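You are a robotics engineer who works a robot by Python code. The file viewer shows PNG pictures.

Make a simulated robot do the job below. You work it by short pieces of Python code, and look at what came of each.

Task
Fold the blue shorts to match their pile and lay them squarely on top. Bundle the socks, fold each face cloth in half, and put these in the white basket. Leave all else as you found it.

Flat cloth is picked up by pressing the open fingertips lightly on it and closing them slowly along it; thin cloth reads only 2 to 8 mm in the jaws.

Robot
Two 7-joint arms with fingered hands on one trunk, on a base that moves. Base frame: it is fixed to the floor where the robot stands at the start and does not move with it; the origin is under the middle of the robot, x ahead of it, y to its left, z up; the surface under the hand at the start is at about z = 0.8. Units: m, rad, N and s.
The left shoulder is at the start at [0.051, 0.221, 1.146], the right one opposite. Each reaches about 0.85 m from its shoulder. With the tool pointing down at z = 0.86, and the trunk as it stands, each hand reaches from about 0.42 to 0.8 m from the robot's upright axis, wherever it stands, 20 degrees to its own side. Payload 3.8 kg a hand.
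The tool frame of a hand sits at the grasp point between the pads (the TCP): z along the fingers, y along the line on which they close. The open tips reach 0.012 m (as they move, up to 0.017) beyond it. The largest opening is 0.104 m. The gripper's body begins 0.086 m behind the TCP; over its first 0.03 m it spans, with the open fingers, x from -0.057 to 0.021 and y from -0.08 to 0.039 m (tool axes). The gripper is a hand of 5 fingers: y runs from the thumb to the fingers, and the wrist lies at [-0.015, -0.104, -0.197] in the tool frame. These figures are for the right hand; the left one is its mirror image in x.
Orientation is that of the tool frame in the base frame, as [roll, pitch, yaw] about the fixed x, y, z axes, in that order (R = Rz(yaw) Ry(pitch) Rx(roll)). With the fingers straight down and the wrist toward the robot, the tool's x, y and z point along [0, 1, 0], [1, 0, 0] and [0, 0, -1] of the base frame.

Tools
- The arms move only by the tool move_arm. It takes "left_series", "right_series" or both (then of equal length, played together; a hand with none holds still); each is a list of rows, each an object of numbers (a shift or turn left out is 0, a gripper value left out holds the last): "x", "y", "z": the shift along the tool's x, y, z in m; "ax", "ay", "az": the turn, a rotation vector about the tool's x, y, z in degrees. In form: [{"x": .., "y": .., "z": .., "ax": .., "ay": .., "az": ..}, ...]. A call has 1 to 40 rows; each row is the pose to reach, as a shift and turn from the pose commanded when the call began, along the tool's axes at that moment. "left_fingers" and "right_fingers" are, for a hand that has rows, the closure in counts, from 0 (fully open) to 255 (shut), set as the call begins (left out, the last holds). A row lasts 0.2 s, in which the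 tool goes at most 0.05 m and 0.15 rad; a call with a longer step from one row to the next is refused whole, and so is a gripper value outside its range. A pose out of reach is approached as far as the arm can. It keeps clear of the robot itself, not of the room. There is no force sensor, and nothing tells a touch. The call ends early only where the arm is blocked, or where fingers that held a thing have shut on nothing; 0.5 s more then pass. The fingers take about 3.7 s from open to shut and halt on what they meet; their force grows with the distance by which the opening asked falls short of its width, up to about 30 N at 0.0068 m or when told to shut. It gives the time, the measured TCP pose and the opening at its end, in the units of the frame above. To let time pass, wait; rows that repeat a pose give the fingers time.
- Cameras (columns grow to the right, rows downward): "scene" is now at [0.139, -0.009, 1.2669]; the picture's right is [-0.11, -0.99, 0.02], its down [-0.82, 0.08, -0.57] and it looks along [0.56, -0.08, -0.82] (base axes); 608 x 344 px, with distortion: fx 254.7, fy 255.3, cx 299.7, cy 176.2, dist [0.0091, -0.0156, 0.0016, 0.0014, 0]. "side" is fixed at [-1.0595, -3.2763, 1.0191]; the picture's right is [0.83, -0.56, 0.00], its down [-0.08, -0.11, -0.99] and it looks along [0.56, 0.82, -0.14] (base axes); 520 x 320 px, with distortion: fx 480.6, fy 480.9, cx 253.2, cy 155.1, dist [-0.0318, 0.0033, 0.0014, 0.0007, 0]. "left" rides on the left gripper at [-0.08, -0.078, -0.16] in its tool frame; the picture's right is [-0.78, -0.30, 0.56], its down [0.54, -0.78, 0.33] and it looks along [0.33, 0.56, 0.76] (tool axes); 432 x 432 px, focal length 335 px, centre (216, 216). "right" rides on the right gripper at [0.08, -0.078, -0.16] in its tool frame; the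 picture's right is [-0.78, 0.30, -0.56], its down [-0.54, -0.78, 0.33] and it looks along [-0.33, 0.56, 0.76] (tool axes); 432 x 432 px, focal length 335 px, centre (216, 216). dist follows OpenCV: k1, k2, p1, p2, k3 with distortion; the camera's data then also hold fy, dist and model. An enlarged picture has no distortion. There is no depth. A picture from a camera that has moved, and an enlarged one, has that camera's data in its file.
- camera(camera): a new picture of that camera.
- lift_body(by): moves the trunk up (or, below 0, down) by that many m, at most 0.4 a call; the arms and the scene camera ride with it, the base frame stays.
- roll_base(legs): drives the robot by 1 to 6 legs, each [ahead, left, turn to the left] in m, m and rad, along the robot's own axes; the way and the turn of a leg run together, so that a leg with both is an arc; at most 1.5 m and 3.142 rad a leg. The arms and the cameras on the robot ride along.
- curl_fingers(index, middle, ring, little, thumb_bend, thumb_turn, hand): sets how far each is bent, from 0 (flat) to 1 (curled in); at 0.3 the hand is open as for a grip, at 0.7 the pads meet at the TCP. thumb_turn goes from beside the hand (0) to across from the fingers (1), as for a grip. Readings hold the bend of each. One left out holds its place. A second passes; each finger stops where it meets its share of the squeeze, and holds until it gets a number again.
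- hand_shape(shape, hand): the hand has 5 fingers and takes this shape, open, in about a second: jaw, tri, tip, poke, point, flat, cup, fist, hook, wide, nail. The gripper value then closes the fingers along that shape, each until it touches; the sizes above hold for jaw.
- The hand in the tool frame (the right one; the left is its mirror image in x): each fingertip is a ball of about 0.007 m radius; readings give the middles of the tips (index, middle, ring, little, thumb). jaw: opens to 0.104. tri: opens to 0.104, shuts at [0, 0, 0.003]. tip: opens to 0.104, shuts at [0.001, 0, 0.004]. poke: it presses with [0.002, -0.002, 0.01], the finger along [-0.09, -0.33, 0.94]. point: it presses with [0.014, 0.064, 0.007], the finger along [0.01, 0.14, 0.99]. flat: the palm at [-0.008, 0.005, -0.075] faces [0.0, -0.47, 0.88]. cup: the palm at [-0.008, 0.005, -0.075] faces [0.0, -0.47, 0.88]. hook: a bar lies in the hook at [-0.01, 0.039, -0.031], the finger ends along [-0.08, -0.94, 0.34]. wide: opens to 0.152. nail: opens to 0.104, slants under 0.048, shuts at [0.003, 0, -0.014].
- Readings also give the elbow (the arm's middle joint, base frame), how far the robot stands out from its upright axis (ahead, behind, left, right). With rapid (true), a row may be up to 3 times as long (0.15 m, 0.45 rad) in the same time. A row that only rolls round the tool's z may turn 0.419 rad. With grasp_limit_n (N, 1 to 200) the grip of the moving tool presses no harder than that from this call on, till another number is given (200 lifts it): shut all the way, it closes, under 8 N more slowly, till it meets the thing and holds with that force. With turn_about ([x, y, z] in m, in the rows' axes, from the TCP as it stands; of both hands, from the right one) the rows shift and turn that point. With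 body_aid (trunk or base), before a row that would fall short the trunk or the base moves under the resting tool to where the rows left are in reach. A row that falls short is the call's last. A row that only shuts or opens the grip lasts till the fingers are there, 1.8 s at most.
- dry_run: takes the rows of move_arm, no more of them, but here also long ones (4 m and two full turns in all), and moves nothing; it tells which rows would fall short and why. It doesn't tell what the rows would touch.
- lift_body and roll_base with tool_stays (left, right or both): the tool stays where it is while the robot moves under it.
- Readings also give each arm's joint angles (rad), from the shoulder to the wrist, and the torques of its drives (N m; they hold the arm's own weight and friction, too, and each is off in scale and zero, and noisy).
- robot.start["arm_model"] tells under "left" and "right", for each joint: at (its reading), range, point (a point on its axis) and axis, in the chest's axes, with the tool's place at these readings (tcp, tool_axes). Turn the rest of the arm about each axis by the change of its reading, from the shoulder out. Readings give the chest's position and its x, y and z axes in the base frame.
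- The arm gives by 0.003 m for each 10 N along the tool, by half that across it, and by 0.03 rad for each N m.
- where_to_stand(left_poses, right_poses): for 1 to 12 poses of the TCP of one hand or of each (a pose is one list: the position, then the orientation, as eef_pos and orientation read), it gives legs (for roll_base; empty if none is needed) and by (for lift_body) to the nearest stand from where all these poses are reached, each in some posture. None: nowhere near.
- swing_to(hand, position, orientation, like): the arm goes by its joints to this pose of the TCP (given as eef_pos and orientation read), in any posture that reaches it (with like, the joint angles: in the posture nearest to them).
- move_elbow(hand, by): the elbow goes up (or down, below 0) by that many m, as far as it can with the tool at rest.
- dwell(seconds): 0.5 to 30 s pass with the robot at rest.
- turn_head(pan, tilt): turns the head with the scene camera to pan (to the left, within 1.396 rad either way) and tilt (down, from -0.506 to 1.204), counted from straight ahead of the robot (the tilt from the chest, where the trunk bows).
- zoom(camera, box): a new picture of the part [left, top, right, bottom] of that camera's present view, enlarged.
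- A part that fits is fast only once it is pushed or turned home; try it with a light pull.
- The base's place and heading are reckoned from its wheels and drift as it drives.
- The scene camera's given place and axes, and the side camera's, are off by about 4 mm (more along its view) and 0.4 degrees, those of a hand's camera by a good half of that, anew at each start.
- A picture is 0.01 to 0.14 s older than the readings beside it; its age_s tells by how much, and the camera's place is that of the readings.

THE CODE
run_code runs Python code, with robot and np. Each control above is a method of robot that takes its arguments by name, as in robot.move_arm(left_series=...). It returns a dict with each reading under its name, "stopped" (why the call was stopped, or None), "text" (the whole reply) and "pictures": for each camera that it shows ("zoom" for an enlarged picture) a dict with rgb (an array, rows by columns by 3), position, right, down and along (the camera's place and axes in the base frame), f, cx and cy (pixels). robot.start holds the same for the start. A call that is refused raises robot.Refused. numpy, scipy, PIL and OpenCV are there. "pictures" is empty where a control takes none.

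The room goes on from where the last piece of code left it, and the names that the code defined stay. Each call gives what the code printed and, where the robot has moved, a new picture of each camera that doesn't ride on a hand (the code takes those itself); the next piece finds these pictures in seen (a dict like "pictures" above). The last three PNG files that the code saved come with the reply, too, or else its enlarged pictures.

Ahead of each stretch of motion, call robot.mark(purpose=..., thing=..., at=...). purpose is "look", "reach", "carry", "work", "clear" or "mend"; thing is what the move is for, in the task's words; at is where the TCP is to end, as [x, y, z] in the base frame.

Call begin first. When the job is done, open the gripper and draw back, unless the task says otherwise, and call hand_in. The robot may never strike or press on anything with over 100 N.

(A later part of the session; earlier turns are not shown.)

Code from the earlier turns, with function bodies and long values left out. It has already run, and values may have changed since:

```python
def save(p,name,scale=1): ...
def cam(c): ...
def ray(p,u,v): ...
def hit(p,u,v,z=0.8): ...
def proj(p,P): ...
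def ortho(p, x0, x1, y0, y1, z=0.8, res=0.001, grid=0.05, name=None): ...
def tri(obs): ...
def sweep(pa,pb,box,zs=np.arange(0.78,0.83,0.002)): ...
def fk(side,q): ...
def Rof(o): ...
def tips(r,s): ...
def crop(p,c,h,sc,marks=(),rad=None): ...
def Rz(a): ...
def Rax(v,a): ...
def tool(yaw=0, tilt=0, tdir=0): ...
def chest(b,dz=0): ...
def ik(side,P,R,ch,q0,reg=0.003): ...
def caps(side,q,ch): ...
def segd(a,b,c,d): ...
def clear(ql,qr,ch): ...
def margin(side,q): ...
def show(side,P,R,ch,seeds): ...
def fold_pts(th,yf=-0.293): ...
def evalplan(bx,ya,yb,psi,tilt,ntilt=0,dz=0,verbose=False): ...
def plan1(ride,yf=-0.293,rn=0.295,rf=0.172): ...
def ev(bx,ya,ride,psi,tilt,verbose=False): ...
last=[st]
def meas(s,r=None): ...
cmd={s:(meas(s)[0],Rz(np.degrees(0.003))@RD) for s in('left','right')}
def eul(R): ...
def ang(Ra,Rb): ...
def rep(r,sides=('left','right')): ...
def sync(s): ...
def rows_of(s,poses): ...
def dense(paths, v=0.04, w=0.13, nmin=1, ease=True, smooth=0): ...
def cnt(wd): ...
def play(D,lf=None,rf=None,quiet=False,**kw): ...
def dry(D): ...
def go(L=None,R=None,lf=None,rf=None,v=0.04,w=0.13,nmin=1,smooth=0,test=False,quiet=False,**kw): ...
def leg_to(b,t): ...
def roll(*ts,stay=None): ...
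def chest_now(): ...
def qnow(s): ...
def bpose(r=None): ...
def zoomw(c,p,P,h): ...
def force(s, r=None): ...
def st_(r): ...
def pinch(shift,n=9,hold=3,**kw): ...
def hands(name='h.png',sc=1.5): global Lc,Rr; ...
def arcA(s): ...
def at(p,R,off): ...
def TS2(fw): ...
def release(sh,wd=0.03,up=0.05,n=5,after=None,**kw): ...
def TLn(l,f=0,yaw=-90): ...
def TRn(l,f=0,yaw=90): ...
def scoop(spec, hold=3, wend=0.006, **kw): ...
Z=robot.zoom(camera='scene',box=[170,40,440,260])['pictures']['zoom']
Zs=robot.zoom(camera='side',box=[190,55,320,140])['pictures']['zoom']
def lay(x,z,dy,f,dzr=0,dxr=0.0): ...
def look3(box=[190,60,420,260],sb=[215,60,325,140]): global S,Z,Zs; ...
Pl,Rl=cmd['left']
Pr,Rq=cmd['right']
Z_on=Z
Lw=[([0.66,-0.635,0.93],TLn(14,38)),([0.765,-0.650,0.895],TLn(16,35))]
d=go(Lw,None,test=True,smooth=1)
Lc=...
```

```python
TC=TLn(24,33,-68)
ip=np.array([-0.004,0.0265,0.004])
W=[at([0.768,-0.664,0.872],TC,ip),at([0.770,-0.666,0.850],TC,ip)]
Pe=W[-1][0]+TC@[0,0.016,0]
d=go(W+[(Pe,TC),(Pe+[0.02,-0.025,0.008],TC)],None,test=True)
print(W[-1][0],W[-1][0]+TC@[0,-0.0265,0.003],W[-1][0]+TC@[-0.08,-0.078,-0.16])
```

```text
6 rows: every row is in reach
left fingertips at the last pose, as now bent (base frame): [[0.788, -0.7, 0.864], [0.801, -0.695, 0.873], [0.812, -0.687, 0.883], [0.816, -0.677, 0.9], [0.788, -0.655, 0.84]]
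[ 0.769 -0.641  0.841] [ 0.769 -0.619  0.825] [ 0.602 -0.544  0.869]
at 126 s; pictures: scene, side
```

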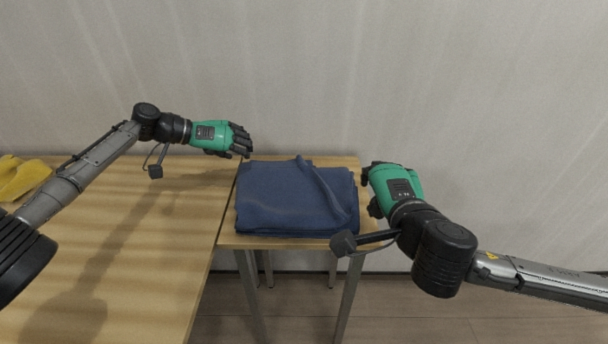

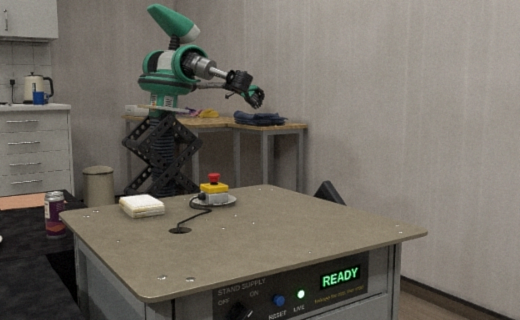

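```python
W=[(p+[0.002,-0.003,0],R) for p,R in W]
robot.mark(purpose='mend',thing='blue shorts',at=W[-1][0].tolist())
r=go(W,None,v=0.015,w=0.1,quiet=True);A_=cam('left');st_(r)
r=pinch({'left':TC@[0,0.012,0]},n=6,hold=2)
Lc=cam('left');save(np.hstack([A_['rgb'],Lc['rgb']]),'l.png',1.5)
```

```text
left z 0.8401 dz -0.7 Fz -22.0 w 0.038 tq [17.58, 2.99, 4.91, 4.96, 0.87, 0.06, 0.03] tipz [0.848 0.857 0.825]
    right z 0.9493 dz 1.3 Fz -16.0 w 0.0347 tq [10.23, 3.17, 4.93, 4.11, -0.81, 0.01, 0.02] tipz [0.96  0.961 0.932]
    left z 0.8460 dz -1.1 Fz -21.6 w 0.0 tq [17.41, 3.0, 4.65, 5.02, 0.95, 0.12, 0.03] tipz [0.84  0.85  0.848]
    right z 0.9496 dz 1.6 Fz -15.3 w 0.0347 tq [9.95, 3.11, 4.6, 3.48, -0.86, 0.0, 0.08] tipz [0.961 0.962 0.932]
at 130 s; pictures: scene, side, l.png
```

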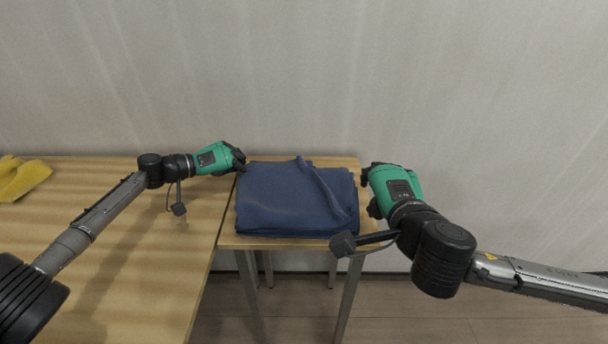

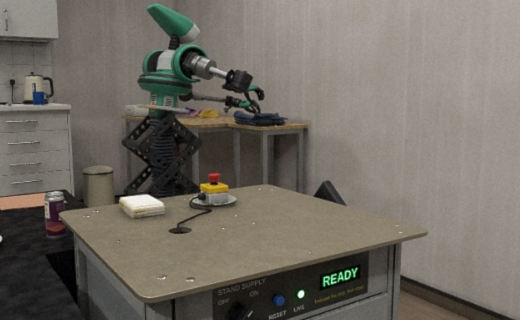

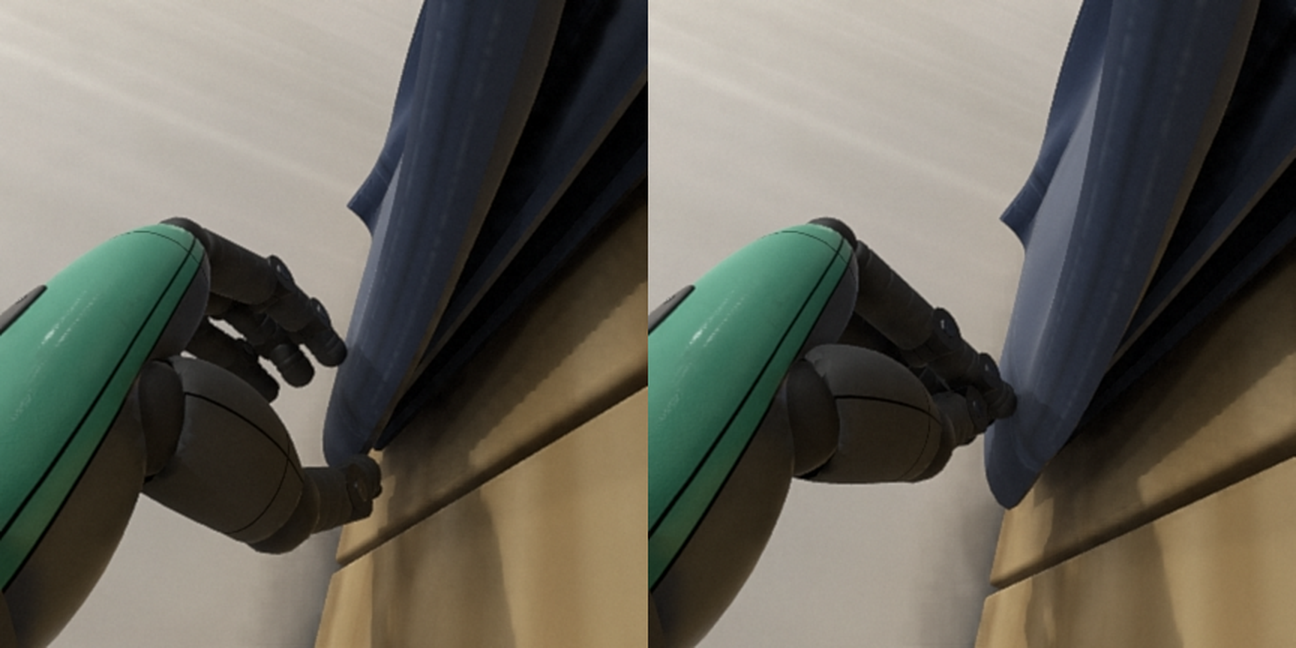

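```python
Zl=robot.zoom(camera='left',box=[160,200,330,370])['pictures']['zoom'];save(np.clip(Zl['rgb']*1.8,0,255),'l.png',2)
print(tri([(Z_on,322/2,236/2),(A_,342/1.5,470/1.5),(Lc,(1008-648)/1.5,506/1.5)]))
T=tips(last[0],'left');print(T,proj(Zl,T)*2)
Z=robot.zoom(camera='scene',box=[205,130,295,200])['pictures']['zoom'];save(np.clip(Z['rgb']*1.4,0,255),'z.png',1.6)
```

```text
(array([ 0.805, -0.635,  0.824]), [np.float64(0.005169577712960977), np.float64(0.0027091471173066872), np.float64(0.004661697162685831)])
[[ 0.766 -0.654  0.84 ]
 [ 0.782 -0.646  0.85 ]
 [ 0.791 -0.639  0.859]
 [ 0.793 -0.631  0.876]
 [ 0.771 -0.652  0.848]] [[384.025 371.493]
 [248.102 464.699]
 [136.642 515.951]
 [-20.787 531.36 ]
 [299.209 386.068]]
at 133 s; pictures: l.png, z.png
```

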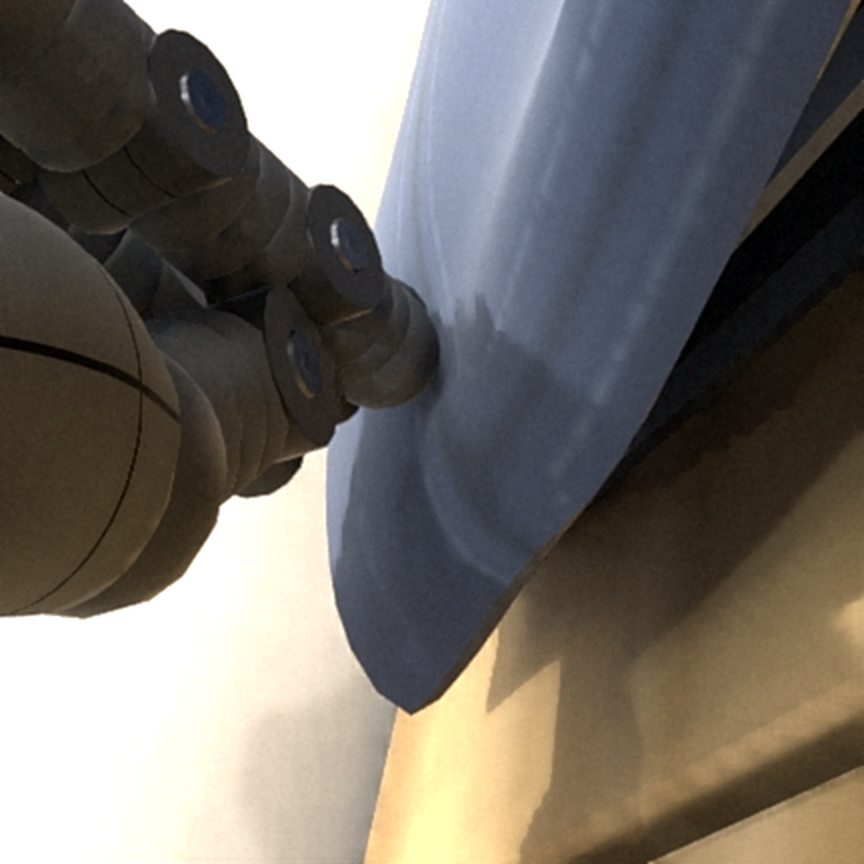

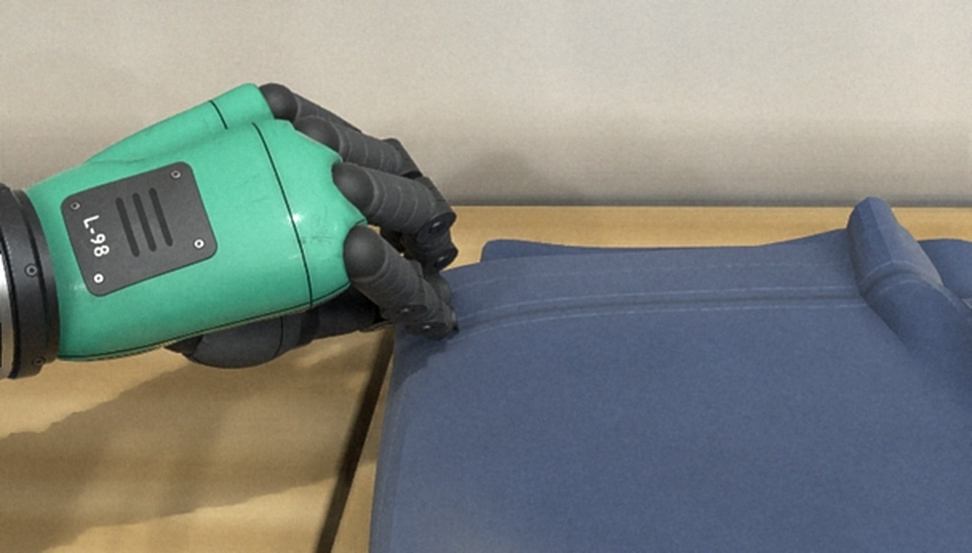

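```python
TC2=TLn(30,30,-66)
ip=np.array([-0.004,0.0275,0.004])
Pg=at([0.772,-0.674,0.845],TC2,ip)[0]
print(Pg,'thumb',Pg+TC2@[0,-0.0275,0.003],'cam',Pg+TC2@[-0.08,-0.078,-0.16],'wrist',Pg+TC2@[0.015,-0.104,-0.197])
P,R=cmd['left']
W=[(P+[0,0,0.008],TC),(Pg+[0,0.002,0.016],TC2),(Pg,TC2)]
Pe=Pg+TC2@[0,0.019,0]
d=go(W+[(Pe,TC2),(Pe+[0.02,-0.02,0.008],TC2)],None,test=True)
if 'every row is in reach' in d['text']:
    robot.mark(purpose='mend',thing='blue shorts',at=Pg.tolist())
    r=go(W,None,v=0.006,lf=cnt(0.04),nmin=8,quiet=True);st_(r)
    Zl=robot.zoom(camera='left',box=[130,170,330,370])['pictures']['zoom'];save(np.clip(Zl['rgb']*1.8,0,255),'l.png',2)
    Z=robot.zoom(camera='scene',box=[205,130,295,200])['pictures']['zoom'];save(np.clip(Z['rgb']*1.4,0,255),'z.png',1.6)
```

```text
[ 0.771 -0.649  0.833] thumb [ 0.772 -0.628  0.814] cam [ 0.606 -0.547  0.852] wrist [ 0.657 -0.47   0.904]
4 rows: every row is in reach
left fingertips at the last pose, as now bent (base frame): [[0.787, -0.685, 0.847], [0.803, -0.677, 0.854], [0.812, -0.669, 0.864], [0.816, -0.659, 0.879], [0.792, -0.682, 0.854]]
    left z 0.8323 dz -0.4 Fz -23.0 w 0.0389 tq [18.79, 1.99, 3.3, 5.1, 0.96, -0.23, -0.02] tipz [0.843 0.852 0.813]
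    right z 0.9496 dz 1.6 Fz -15.0 w 0.0347 tq [9.65, 2.75, 4.59, 3.58, -0.84, 0.0, 0.01] tipz [0.961 0.962 0.932]
at 136 s; pictures: scene, side, l.png, z.png
```

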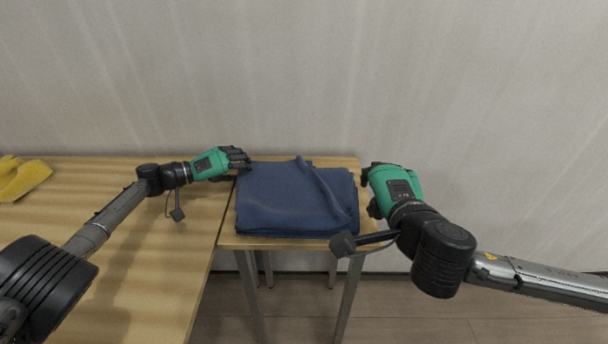

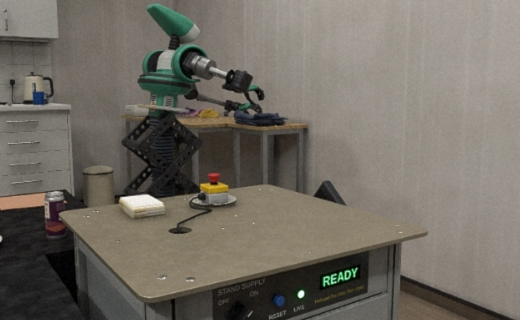

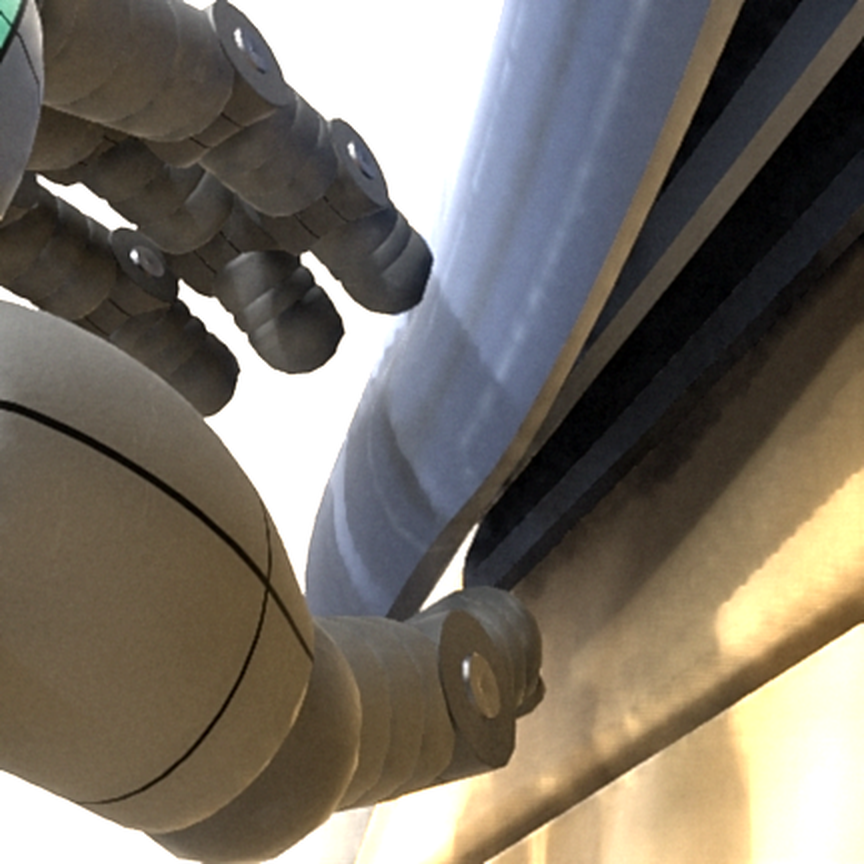

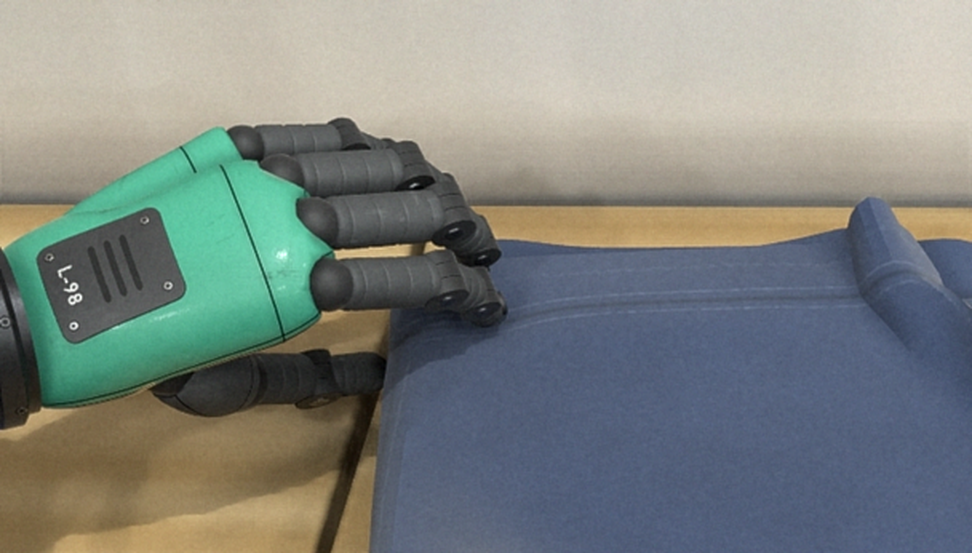

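```python
r=pinch({'left':TC2@[0,0.012,0]+[0,-0.003,-0.003]},n=6,hold=3)
print(r['left_fingertips'])
Zl=robot.zoom(camera='left',box=[130,170,330,370])['pictures']['zoom'];save(np.clip(Zl['rgb']*1.8,0,255),'l.png',2)
Z=robot.zoom(camera='scene',box=[205,130,295,200])['pictures']['zoom'];save(np.clip(Z['rgb']*1.4,0,255),'z.png',1.6)
```

```text
left z 0.8391 dz 2.1 Fz -16.7 w 0.0 tq [14.5, 0.79, 1.75, 3.28, 0.05, -0.32, -0.01] tipz [0.839 0.846 0.833]
    right z 0.9499 dz 1.9 Fz -14.8 w 0.0347 tq [9.6, 2.84, 4.5, 3.25, -0.89, 0.03, 0.08] tipz [0.961 0.962 0.932]
[[-0.0062, 0.0092, 0.0053], [0.0145, 0.0062, 0.0047], [0.0274, 0.0001, 0.0], [0.0422, 0.0023, -0.0118], [0.0, -0.0072, 0.0028]]
at 139 s; pictures: scene, side, l.png, z.png
```

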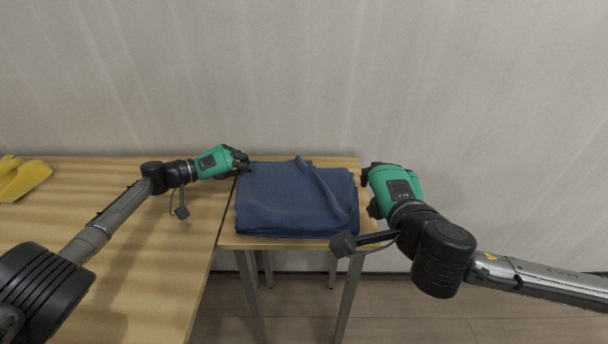

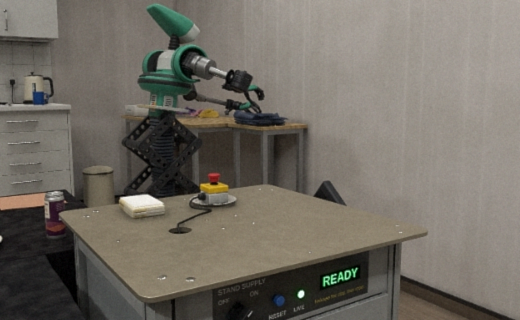

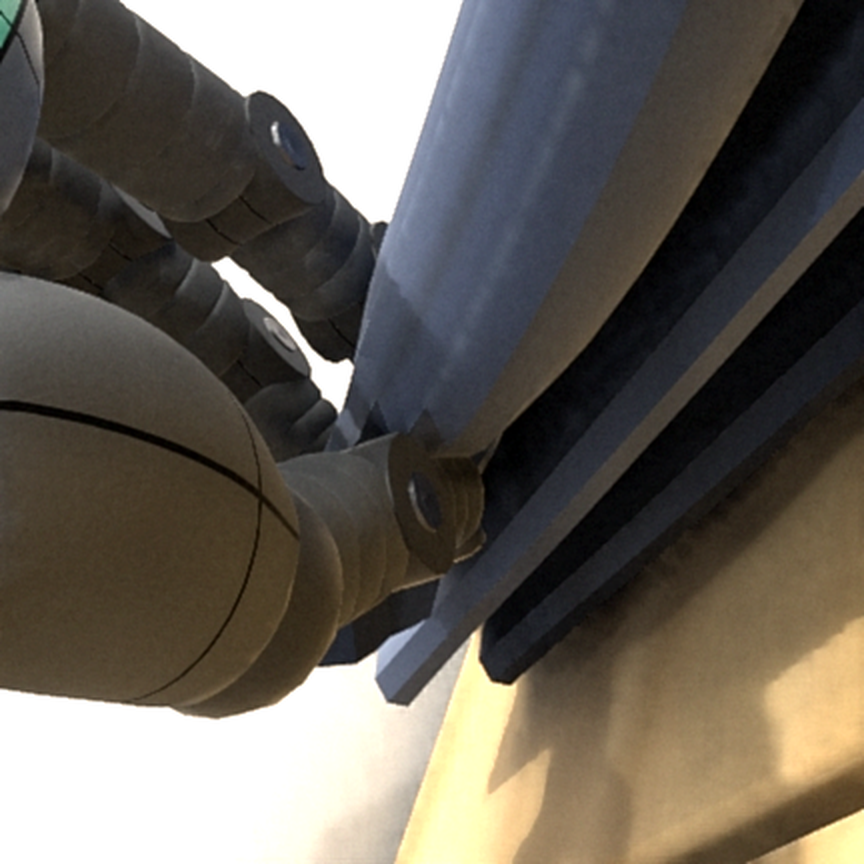

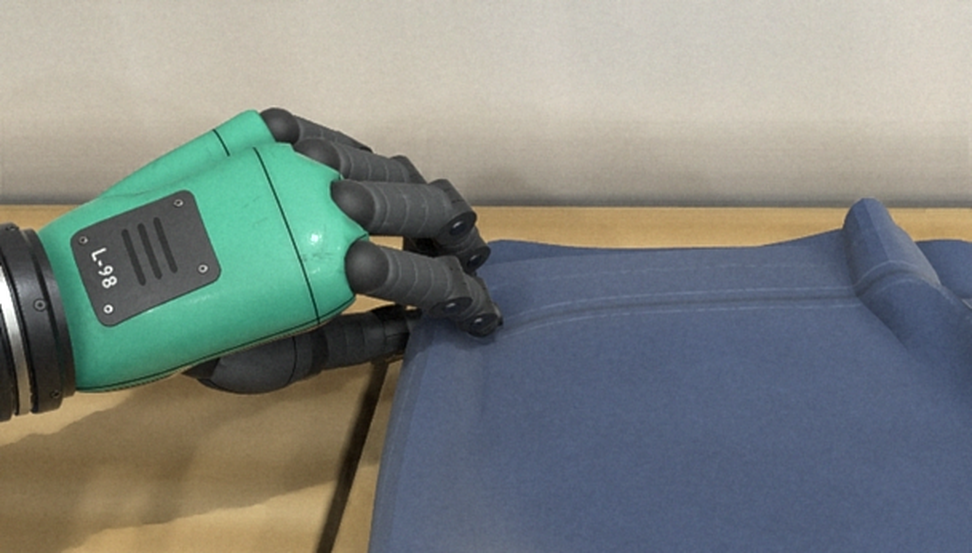

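```python
P,R=cmd['left']
W=[(P+[0.002,-0.002,0.012],R),(P+[0.022,-0.027,0.012],R)]
d=go(W,None,test=True)
if 'every row is in reach' in d['text']:
    robot.mark(purpose='mend',thing='blue shorts',at=W[-1][0].tolist())
    r=go(W,None,v=0.007)
    look3([190,110,420,270],[215,85,315,140])
    ortho(Z,0.5,0.9,-1.02,-0.6,z=0.845,res=0.0005,name='h.png');
```

```text
2 rows: left hand would fall short: row 2 (row 2: the arm is stretched; short by 0.006 m and 0.0 rad; the last pose is in reach with the trunk moved by -0.1 m; with body_aid the robot looks for a place from which the rows are in reach)
left fingertips at the last pose, as now bent (base frame): [[0.791, -0.697, 0.847], [0.806, -0.686, 0.855], [0.814, -0.673, 0.861], [0.818, -0.663, 0.876], [0.793, -0.68, 0.842]]
at 139 s; pictures: scene, side
```

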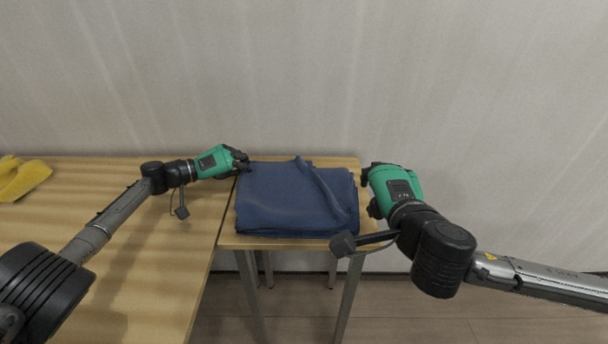

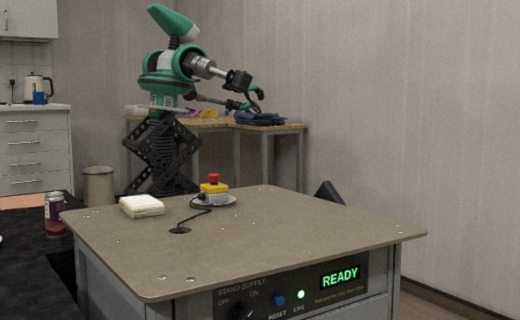

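```python
W=[(P+[0.002,-0.002,0.012],TLn(27,31,-65)),(P+[0.022,-0.027,0.012],TLn(21,35,-63))]
d=go(W,None,test=True)
if 'every row is in reach' in d['text']:
    robot.mark(purpose='mend',thing='blue shorts',at=W[-1][0].tolist())
    r=go(W,None,v=0.007)
    look3([190,110,420,270],[215,85,315,140])
    ortho(Z,0.5,0.9,-1.02,-0.6,z=0.845,res=0.0005,name='h.png');
```

```text
2 rows: every row is in reach
left fingertips at the last pose, as now bent (base frame): [[0.792, -0.696, 0.846], [0.806, -0.685, 0.855], [0.812, -0.672, 0.862], [0.815, -0.663, 0.878], [0.793, -0.68, 0.842]]
t 140.9 stopped None base [ 0.047 -0.813 -0.002] chest z 1.1508
  L [ 0.791 -0.685  0.848] err mm [-2.8  3.2 -0.6] rot 0.007 w 0.0 q [ 1.06  0.39 -0.74  0.74  2.18 -0.73 -2.06] elb [ 0.333 -0.501  0.994]
at 141 s; pictures: scene, side, z.png, s.png, h.png
```

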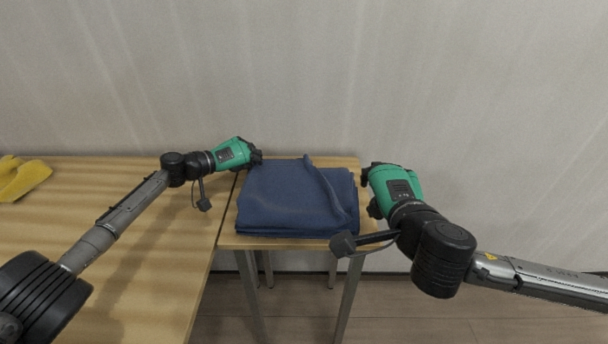

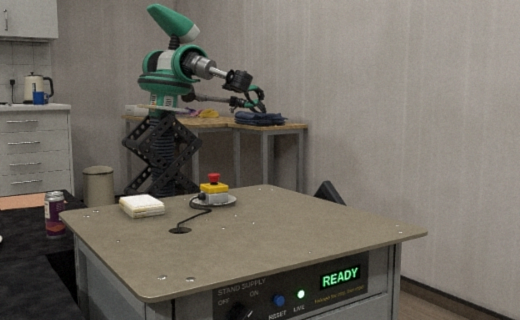

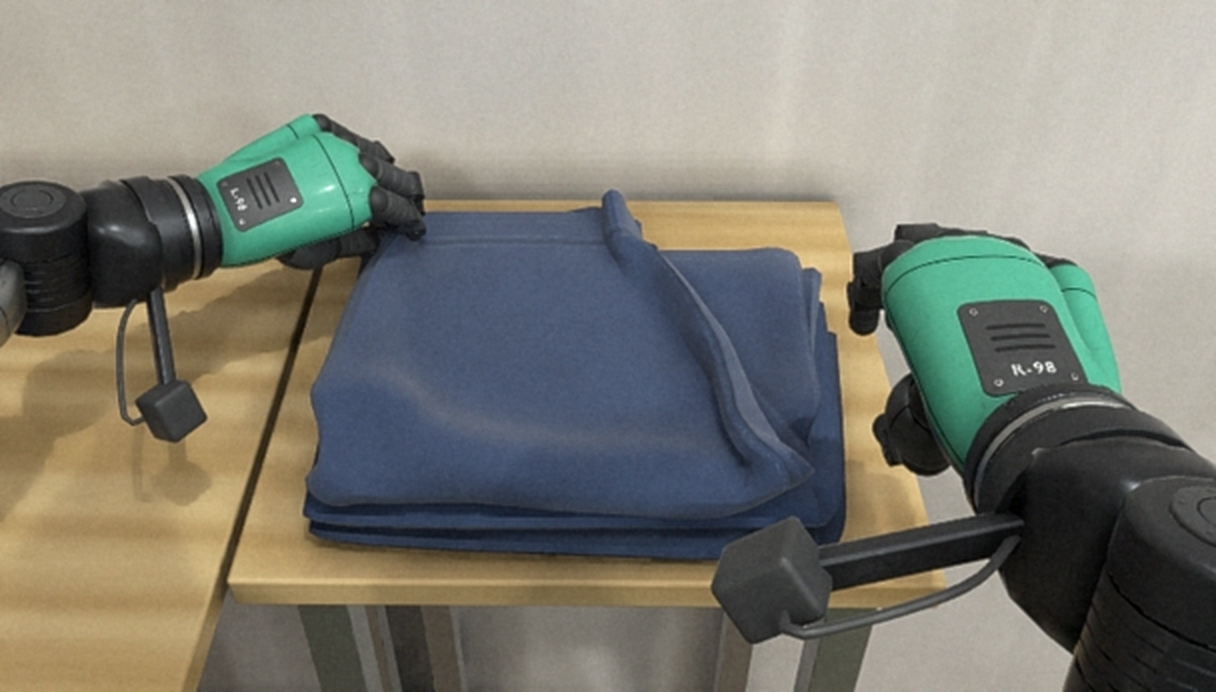

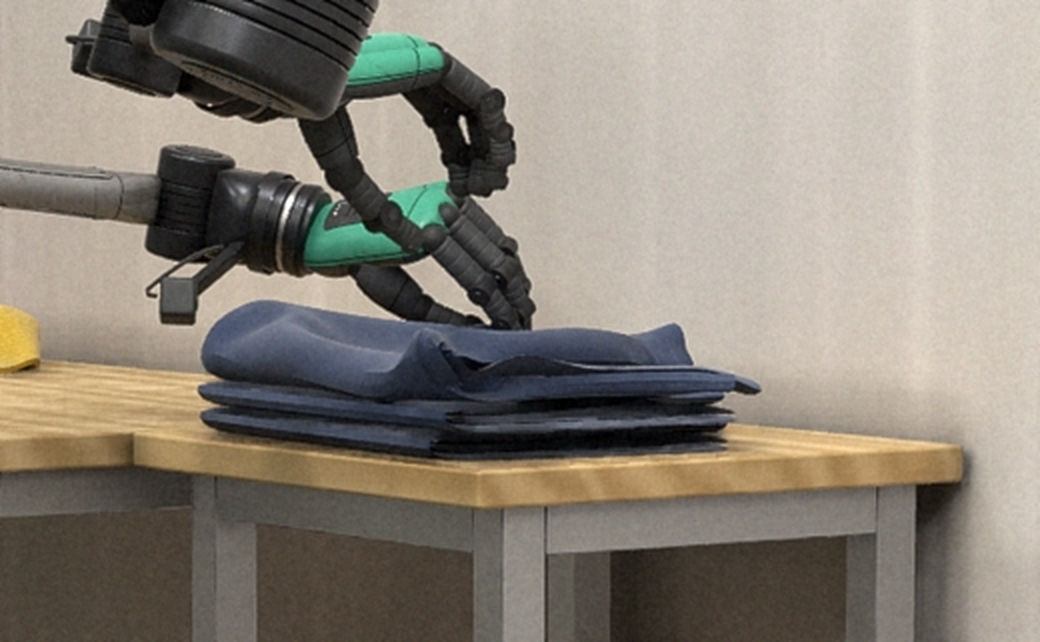

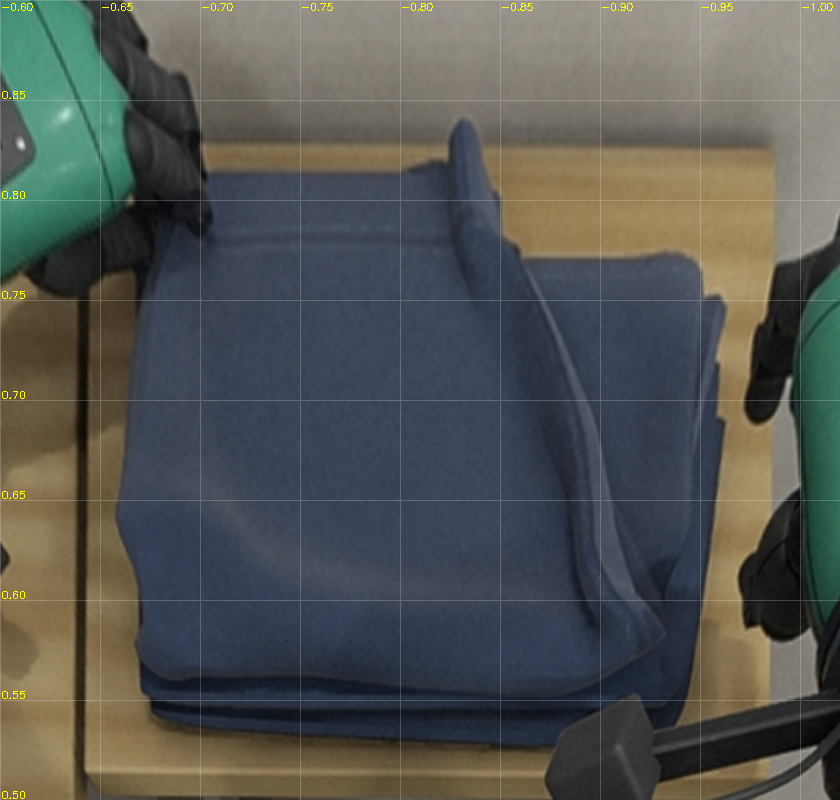

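```python
P,R=cmd['left']
robot.mark(purpose='clear',thing='blue shorts',at=(P+[-0.05,0.06,0.05]).tolist())
pr=[[0,0.001,0.001],[0,0.002,0.002],[0,0.004,0.003],[0,0.008,0.003],[-0.001,0.016,0.002],[-0.002,0.028,0.003],[-0.004,0.042,0.008],[-0.015,0.055,0.025]]
D={'left':[(P+p,R) for p in pr]}
TF=tool(-90,28,-90);palm=np.array([0.008,0.005,-0.075])
keep=cmd['left'];cmd['left']=D['left'][-1]
Pa=at([0.612,-0.69,0.935],TF,palm)[0]
D['left']+=dense({'left':[([0.70,-0.66,0.915],TLn(25,18,-78)),(Pa+[0,0,0.04],TF)]},v=0.035,smooth=1)['left'];cmd['left']=keep
print(Pa);d=dry(D)
if 'every row is in reach' in d['text']:
    r=play(D,lf=cnt(0.034))
    r=robot.hand_shape(shape='flat',hand='left');last[0]=r;print(r['left_fingertips'],tips(r,'left'))
    look3([190,110,420,270],[215,85,315,140])
```

```text
[ 0.604 -0.721  0.866]
16 rows: every row is in reach
left fingertips at the last pose, as now bent (base frame): [[0.596, -0.729, 0.906], [0.609, -0.727, 0.904], [0.631, -0.718, 0.906], [0.645, -0.714, 0.918], [0.599, -0.715, 0.901]]
t 144.5 stopped None base [ 0.047 -0.813 -0.002] chest z 1.1505
  L [ 0.602 -0.718  0.906] err mm [-2.   2.8 -0.1] rot 0.013 w 0.035 q [ 1.17  0.73 -1.03  1.28  2.23 -1.18 -1.34] elb [ 0.307 -0.417  1.036]
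[[-0.0105, 0.0923, -0.0196], [0.0113, 0.099, -0.0122], [0.0322, 0.0948, -0.0206], [0.0539, 0.0717, -0.0326], [-0.0443, 0.0548, -0.0464]] [[ 0.593 -0.791  0.967]
 [ 0.615 -0.8    0.964]
 [ 0.636 -0.792  0.969]
 [ 0.657 -0.766  0.969]
 [ 0.559 -0.745  0.974]]
at 145 s; pictures: scene, side, h.png, z.png, s.png
```

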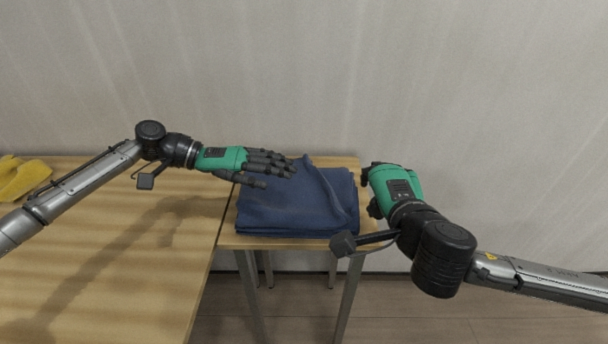

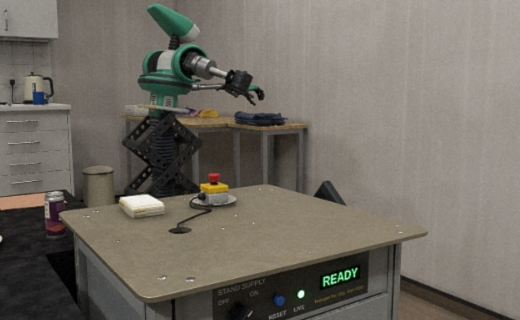

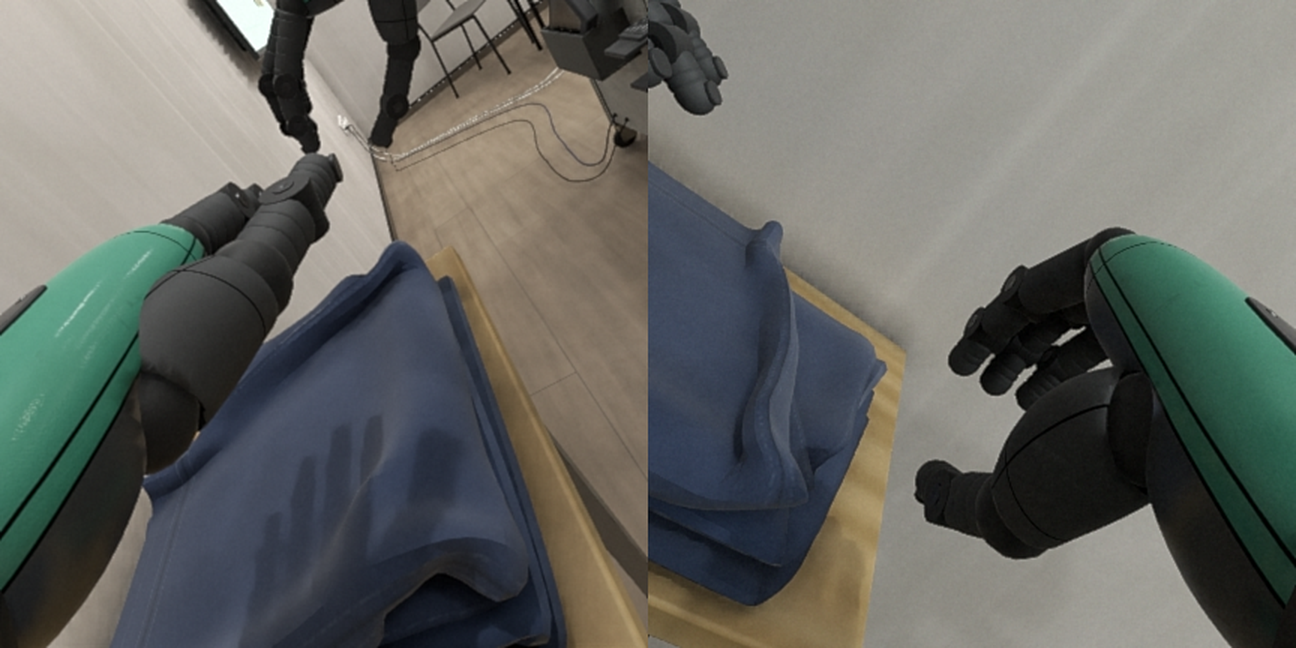

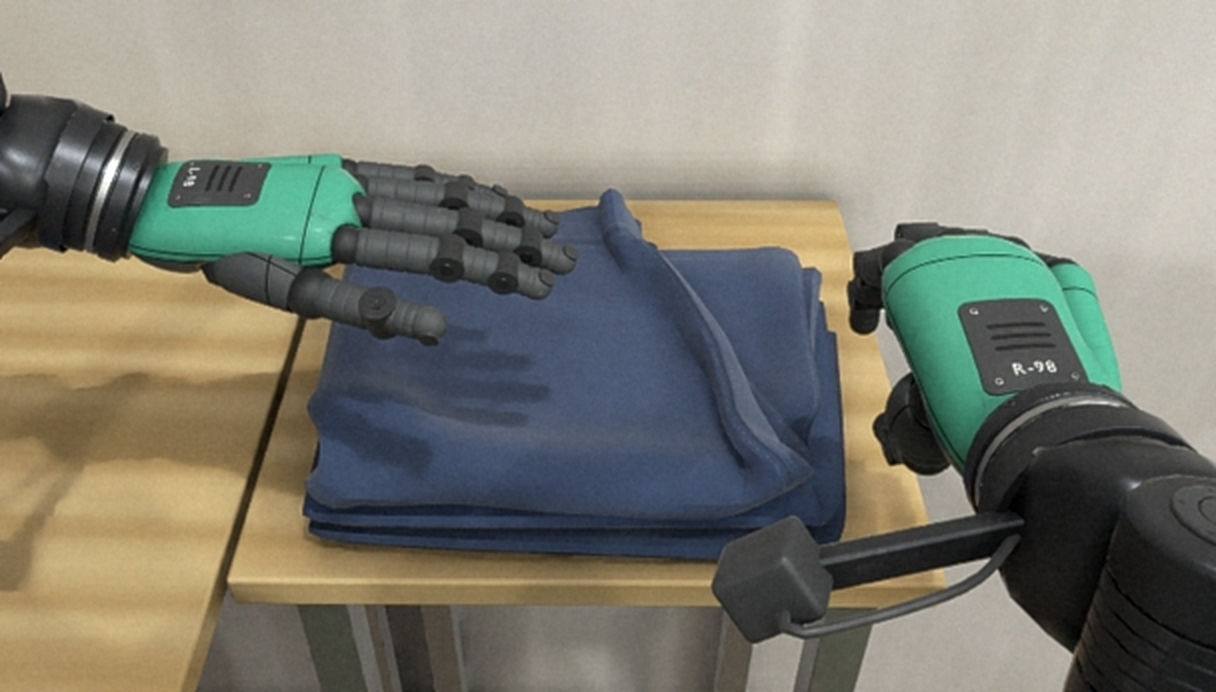

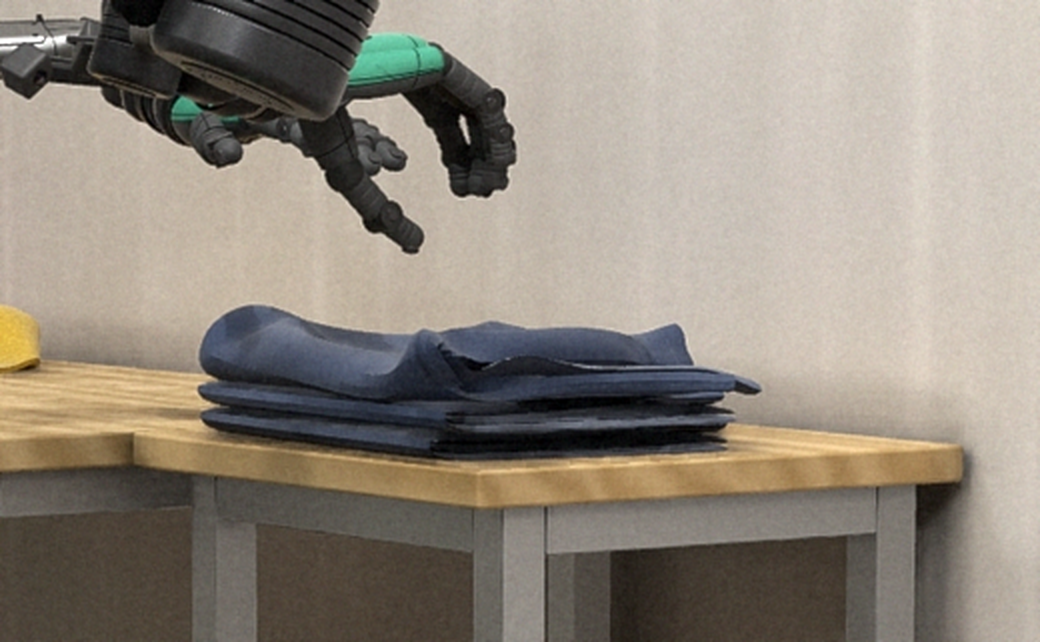

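```python
P,R=cmd['left']
Pd=P+[-0.002,0.025,-0.108]
robot.mark(purpose='work',thing='blue shorts',at=Pd.tolist())
st_(last[0])
r=go([(Pd+[0,0,0.045],R),(Pd,R)],None,v=0.018,quiet=True);st_(r)
Zs0=robot.zoom(camera='side',box=[215,85,315,140])['pictures']['zoom']
robot.mark(purpose='clear',thing='blue shorts',at=(Pd+[-0.03,0.06,0.13]).tolist())
r=go([(Pd+[0,0,0.05],R),(Pd+[-0.03,0.06,0.13],R)],None,v=0.03,smooth=1,quiet=True)
look3([190,110,420,270],[215,85,315,140])
save(np.clip(np.vstack([Zs0['rgb'],Zs['rgb']])*1.3,0,255),'s.png',1.7)
ortho(Z,0.5,0.9,-1.02,-0.6,z=0.845,res=0.0005,name='h.png');
```

```text
left z 0.9067 dz 0.3 Fz -24.2 w 0.096 tq [16.32, 1.53, 7.31, 2.61, 1.09, 0.43, 0.07] tipz [0.967 0.964 0.974]
    right z 0.9496 dz 1.6 Fz -15.2 w 0.0347 tq [9.74, 2.82, 4.78, 3.43, -0.84, 0.0, 0.06] tipz [0.961 0.962 0.932]
    left z 0.7978 dz -0.6 Fz -23.7 w 0.096 tq [15.42, 2.69, 6.52, 3.75, 0.97, 0.1, 0.01] tipz [0.865 0.865 0.866]
    right z 0.9496 dz 1.6 Fz -15.0 w 0.0347 tq [9.45, 2.53, 4.75, 3.55, -0.9, 0.01, 0.07] tipz [0.961 0.962 0.932]
at 149 s; pictures: scene, side, z.png, s.png, h.png
```

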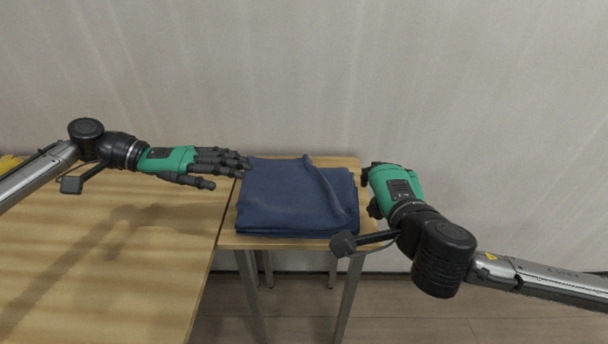

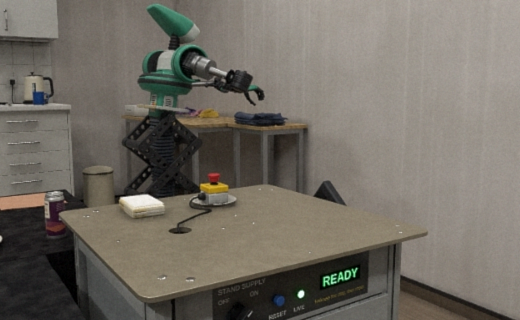

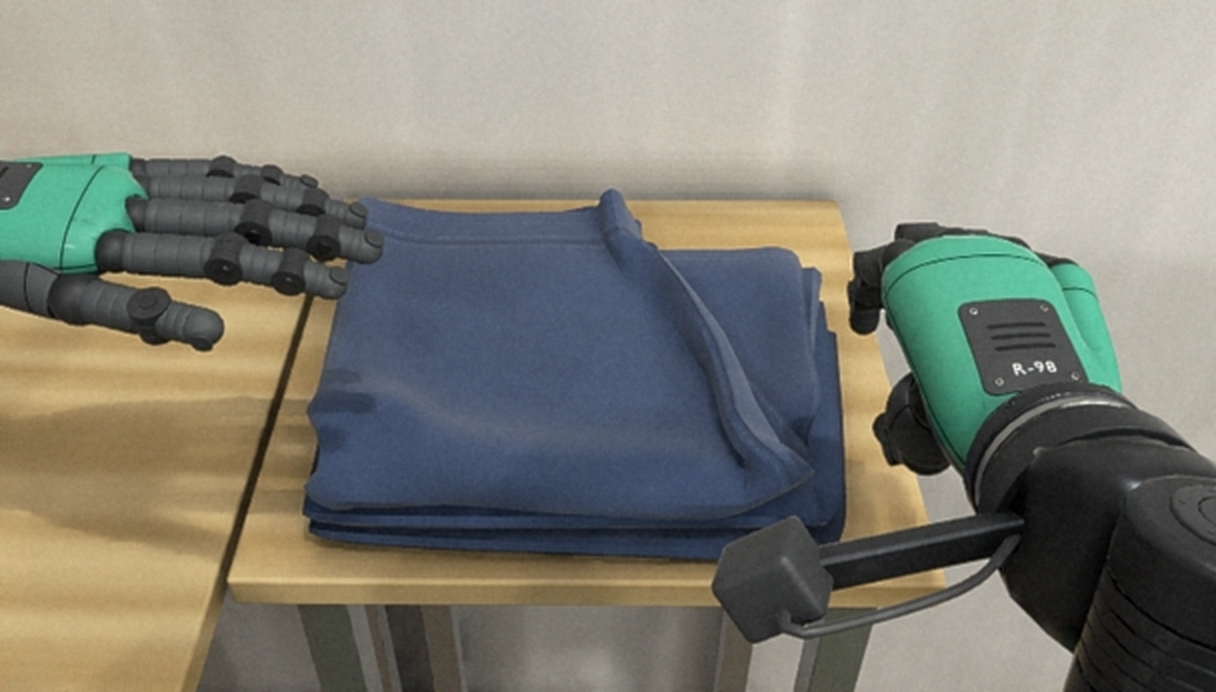

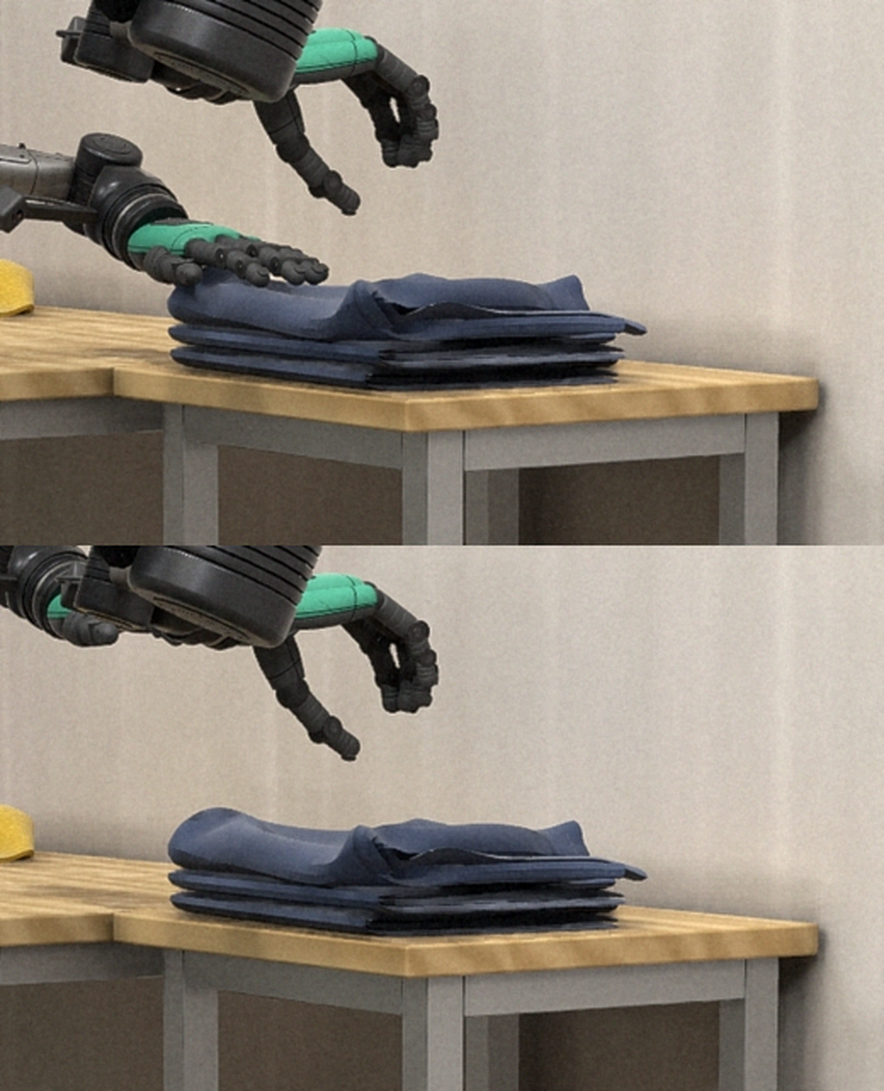

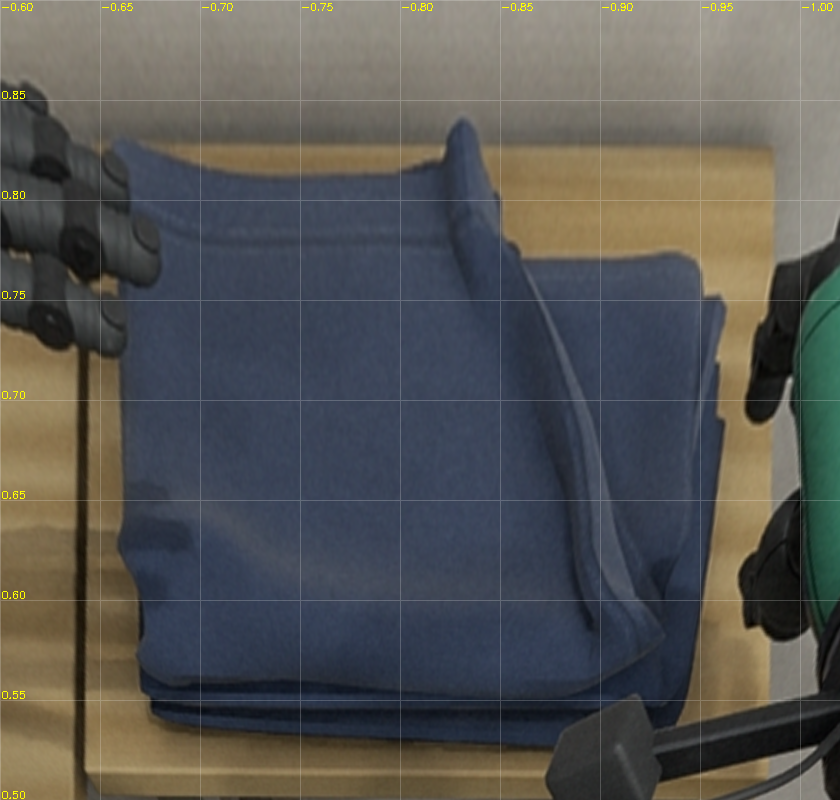

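```python
r=robot.hand_shape(shape='jaw',hand='left');last[0]=r
robot.mark(purpose='reach',thing='socks',at=[0.5,0.33,0.93])
roll((-0.02,-0.74,0),(-0.03,0.15,0))
r=robot.turn_head(pan=0.25,tilt=0.75);last[0]=r
S=cam('scene');save(S,'z.png',2)
ortho(S,0.25,0.95,-0.2,1.0,z=0.803,res=0.001,name='a.png');
```

```text
t 160.3 stopped stopped in leg 2: the robot was blocked (the scanner: something stands in the base's way); the commanded pose is now the measured one base [-0.023  0.071  0.001] chest z 1.1506
  L [0.499 0.252 0.929] err mm [-1.8  1.9  0.3] rot 0.012 w 0.099 q [ 1.1   0.95 -0.94  1.4   2.31 -1.29 -1.38] elb [0.192 0.515 1.05 ]
  R [ 0.492 -0.059  0.949] err mm [0.6 2.4 1.4] rot 0.006 w 0.0347 q [ 1.12  1.04 -1.33  2.37 -0.09 -1.28  1.44] elb [ 0.175 -0.388  1.054]
at 161 s; pictures: scene, side, z.png, a.png
```

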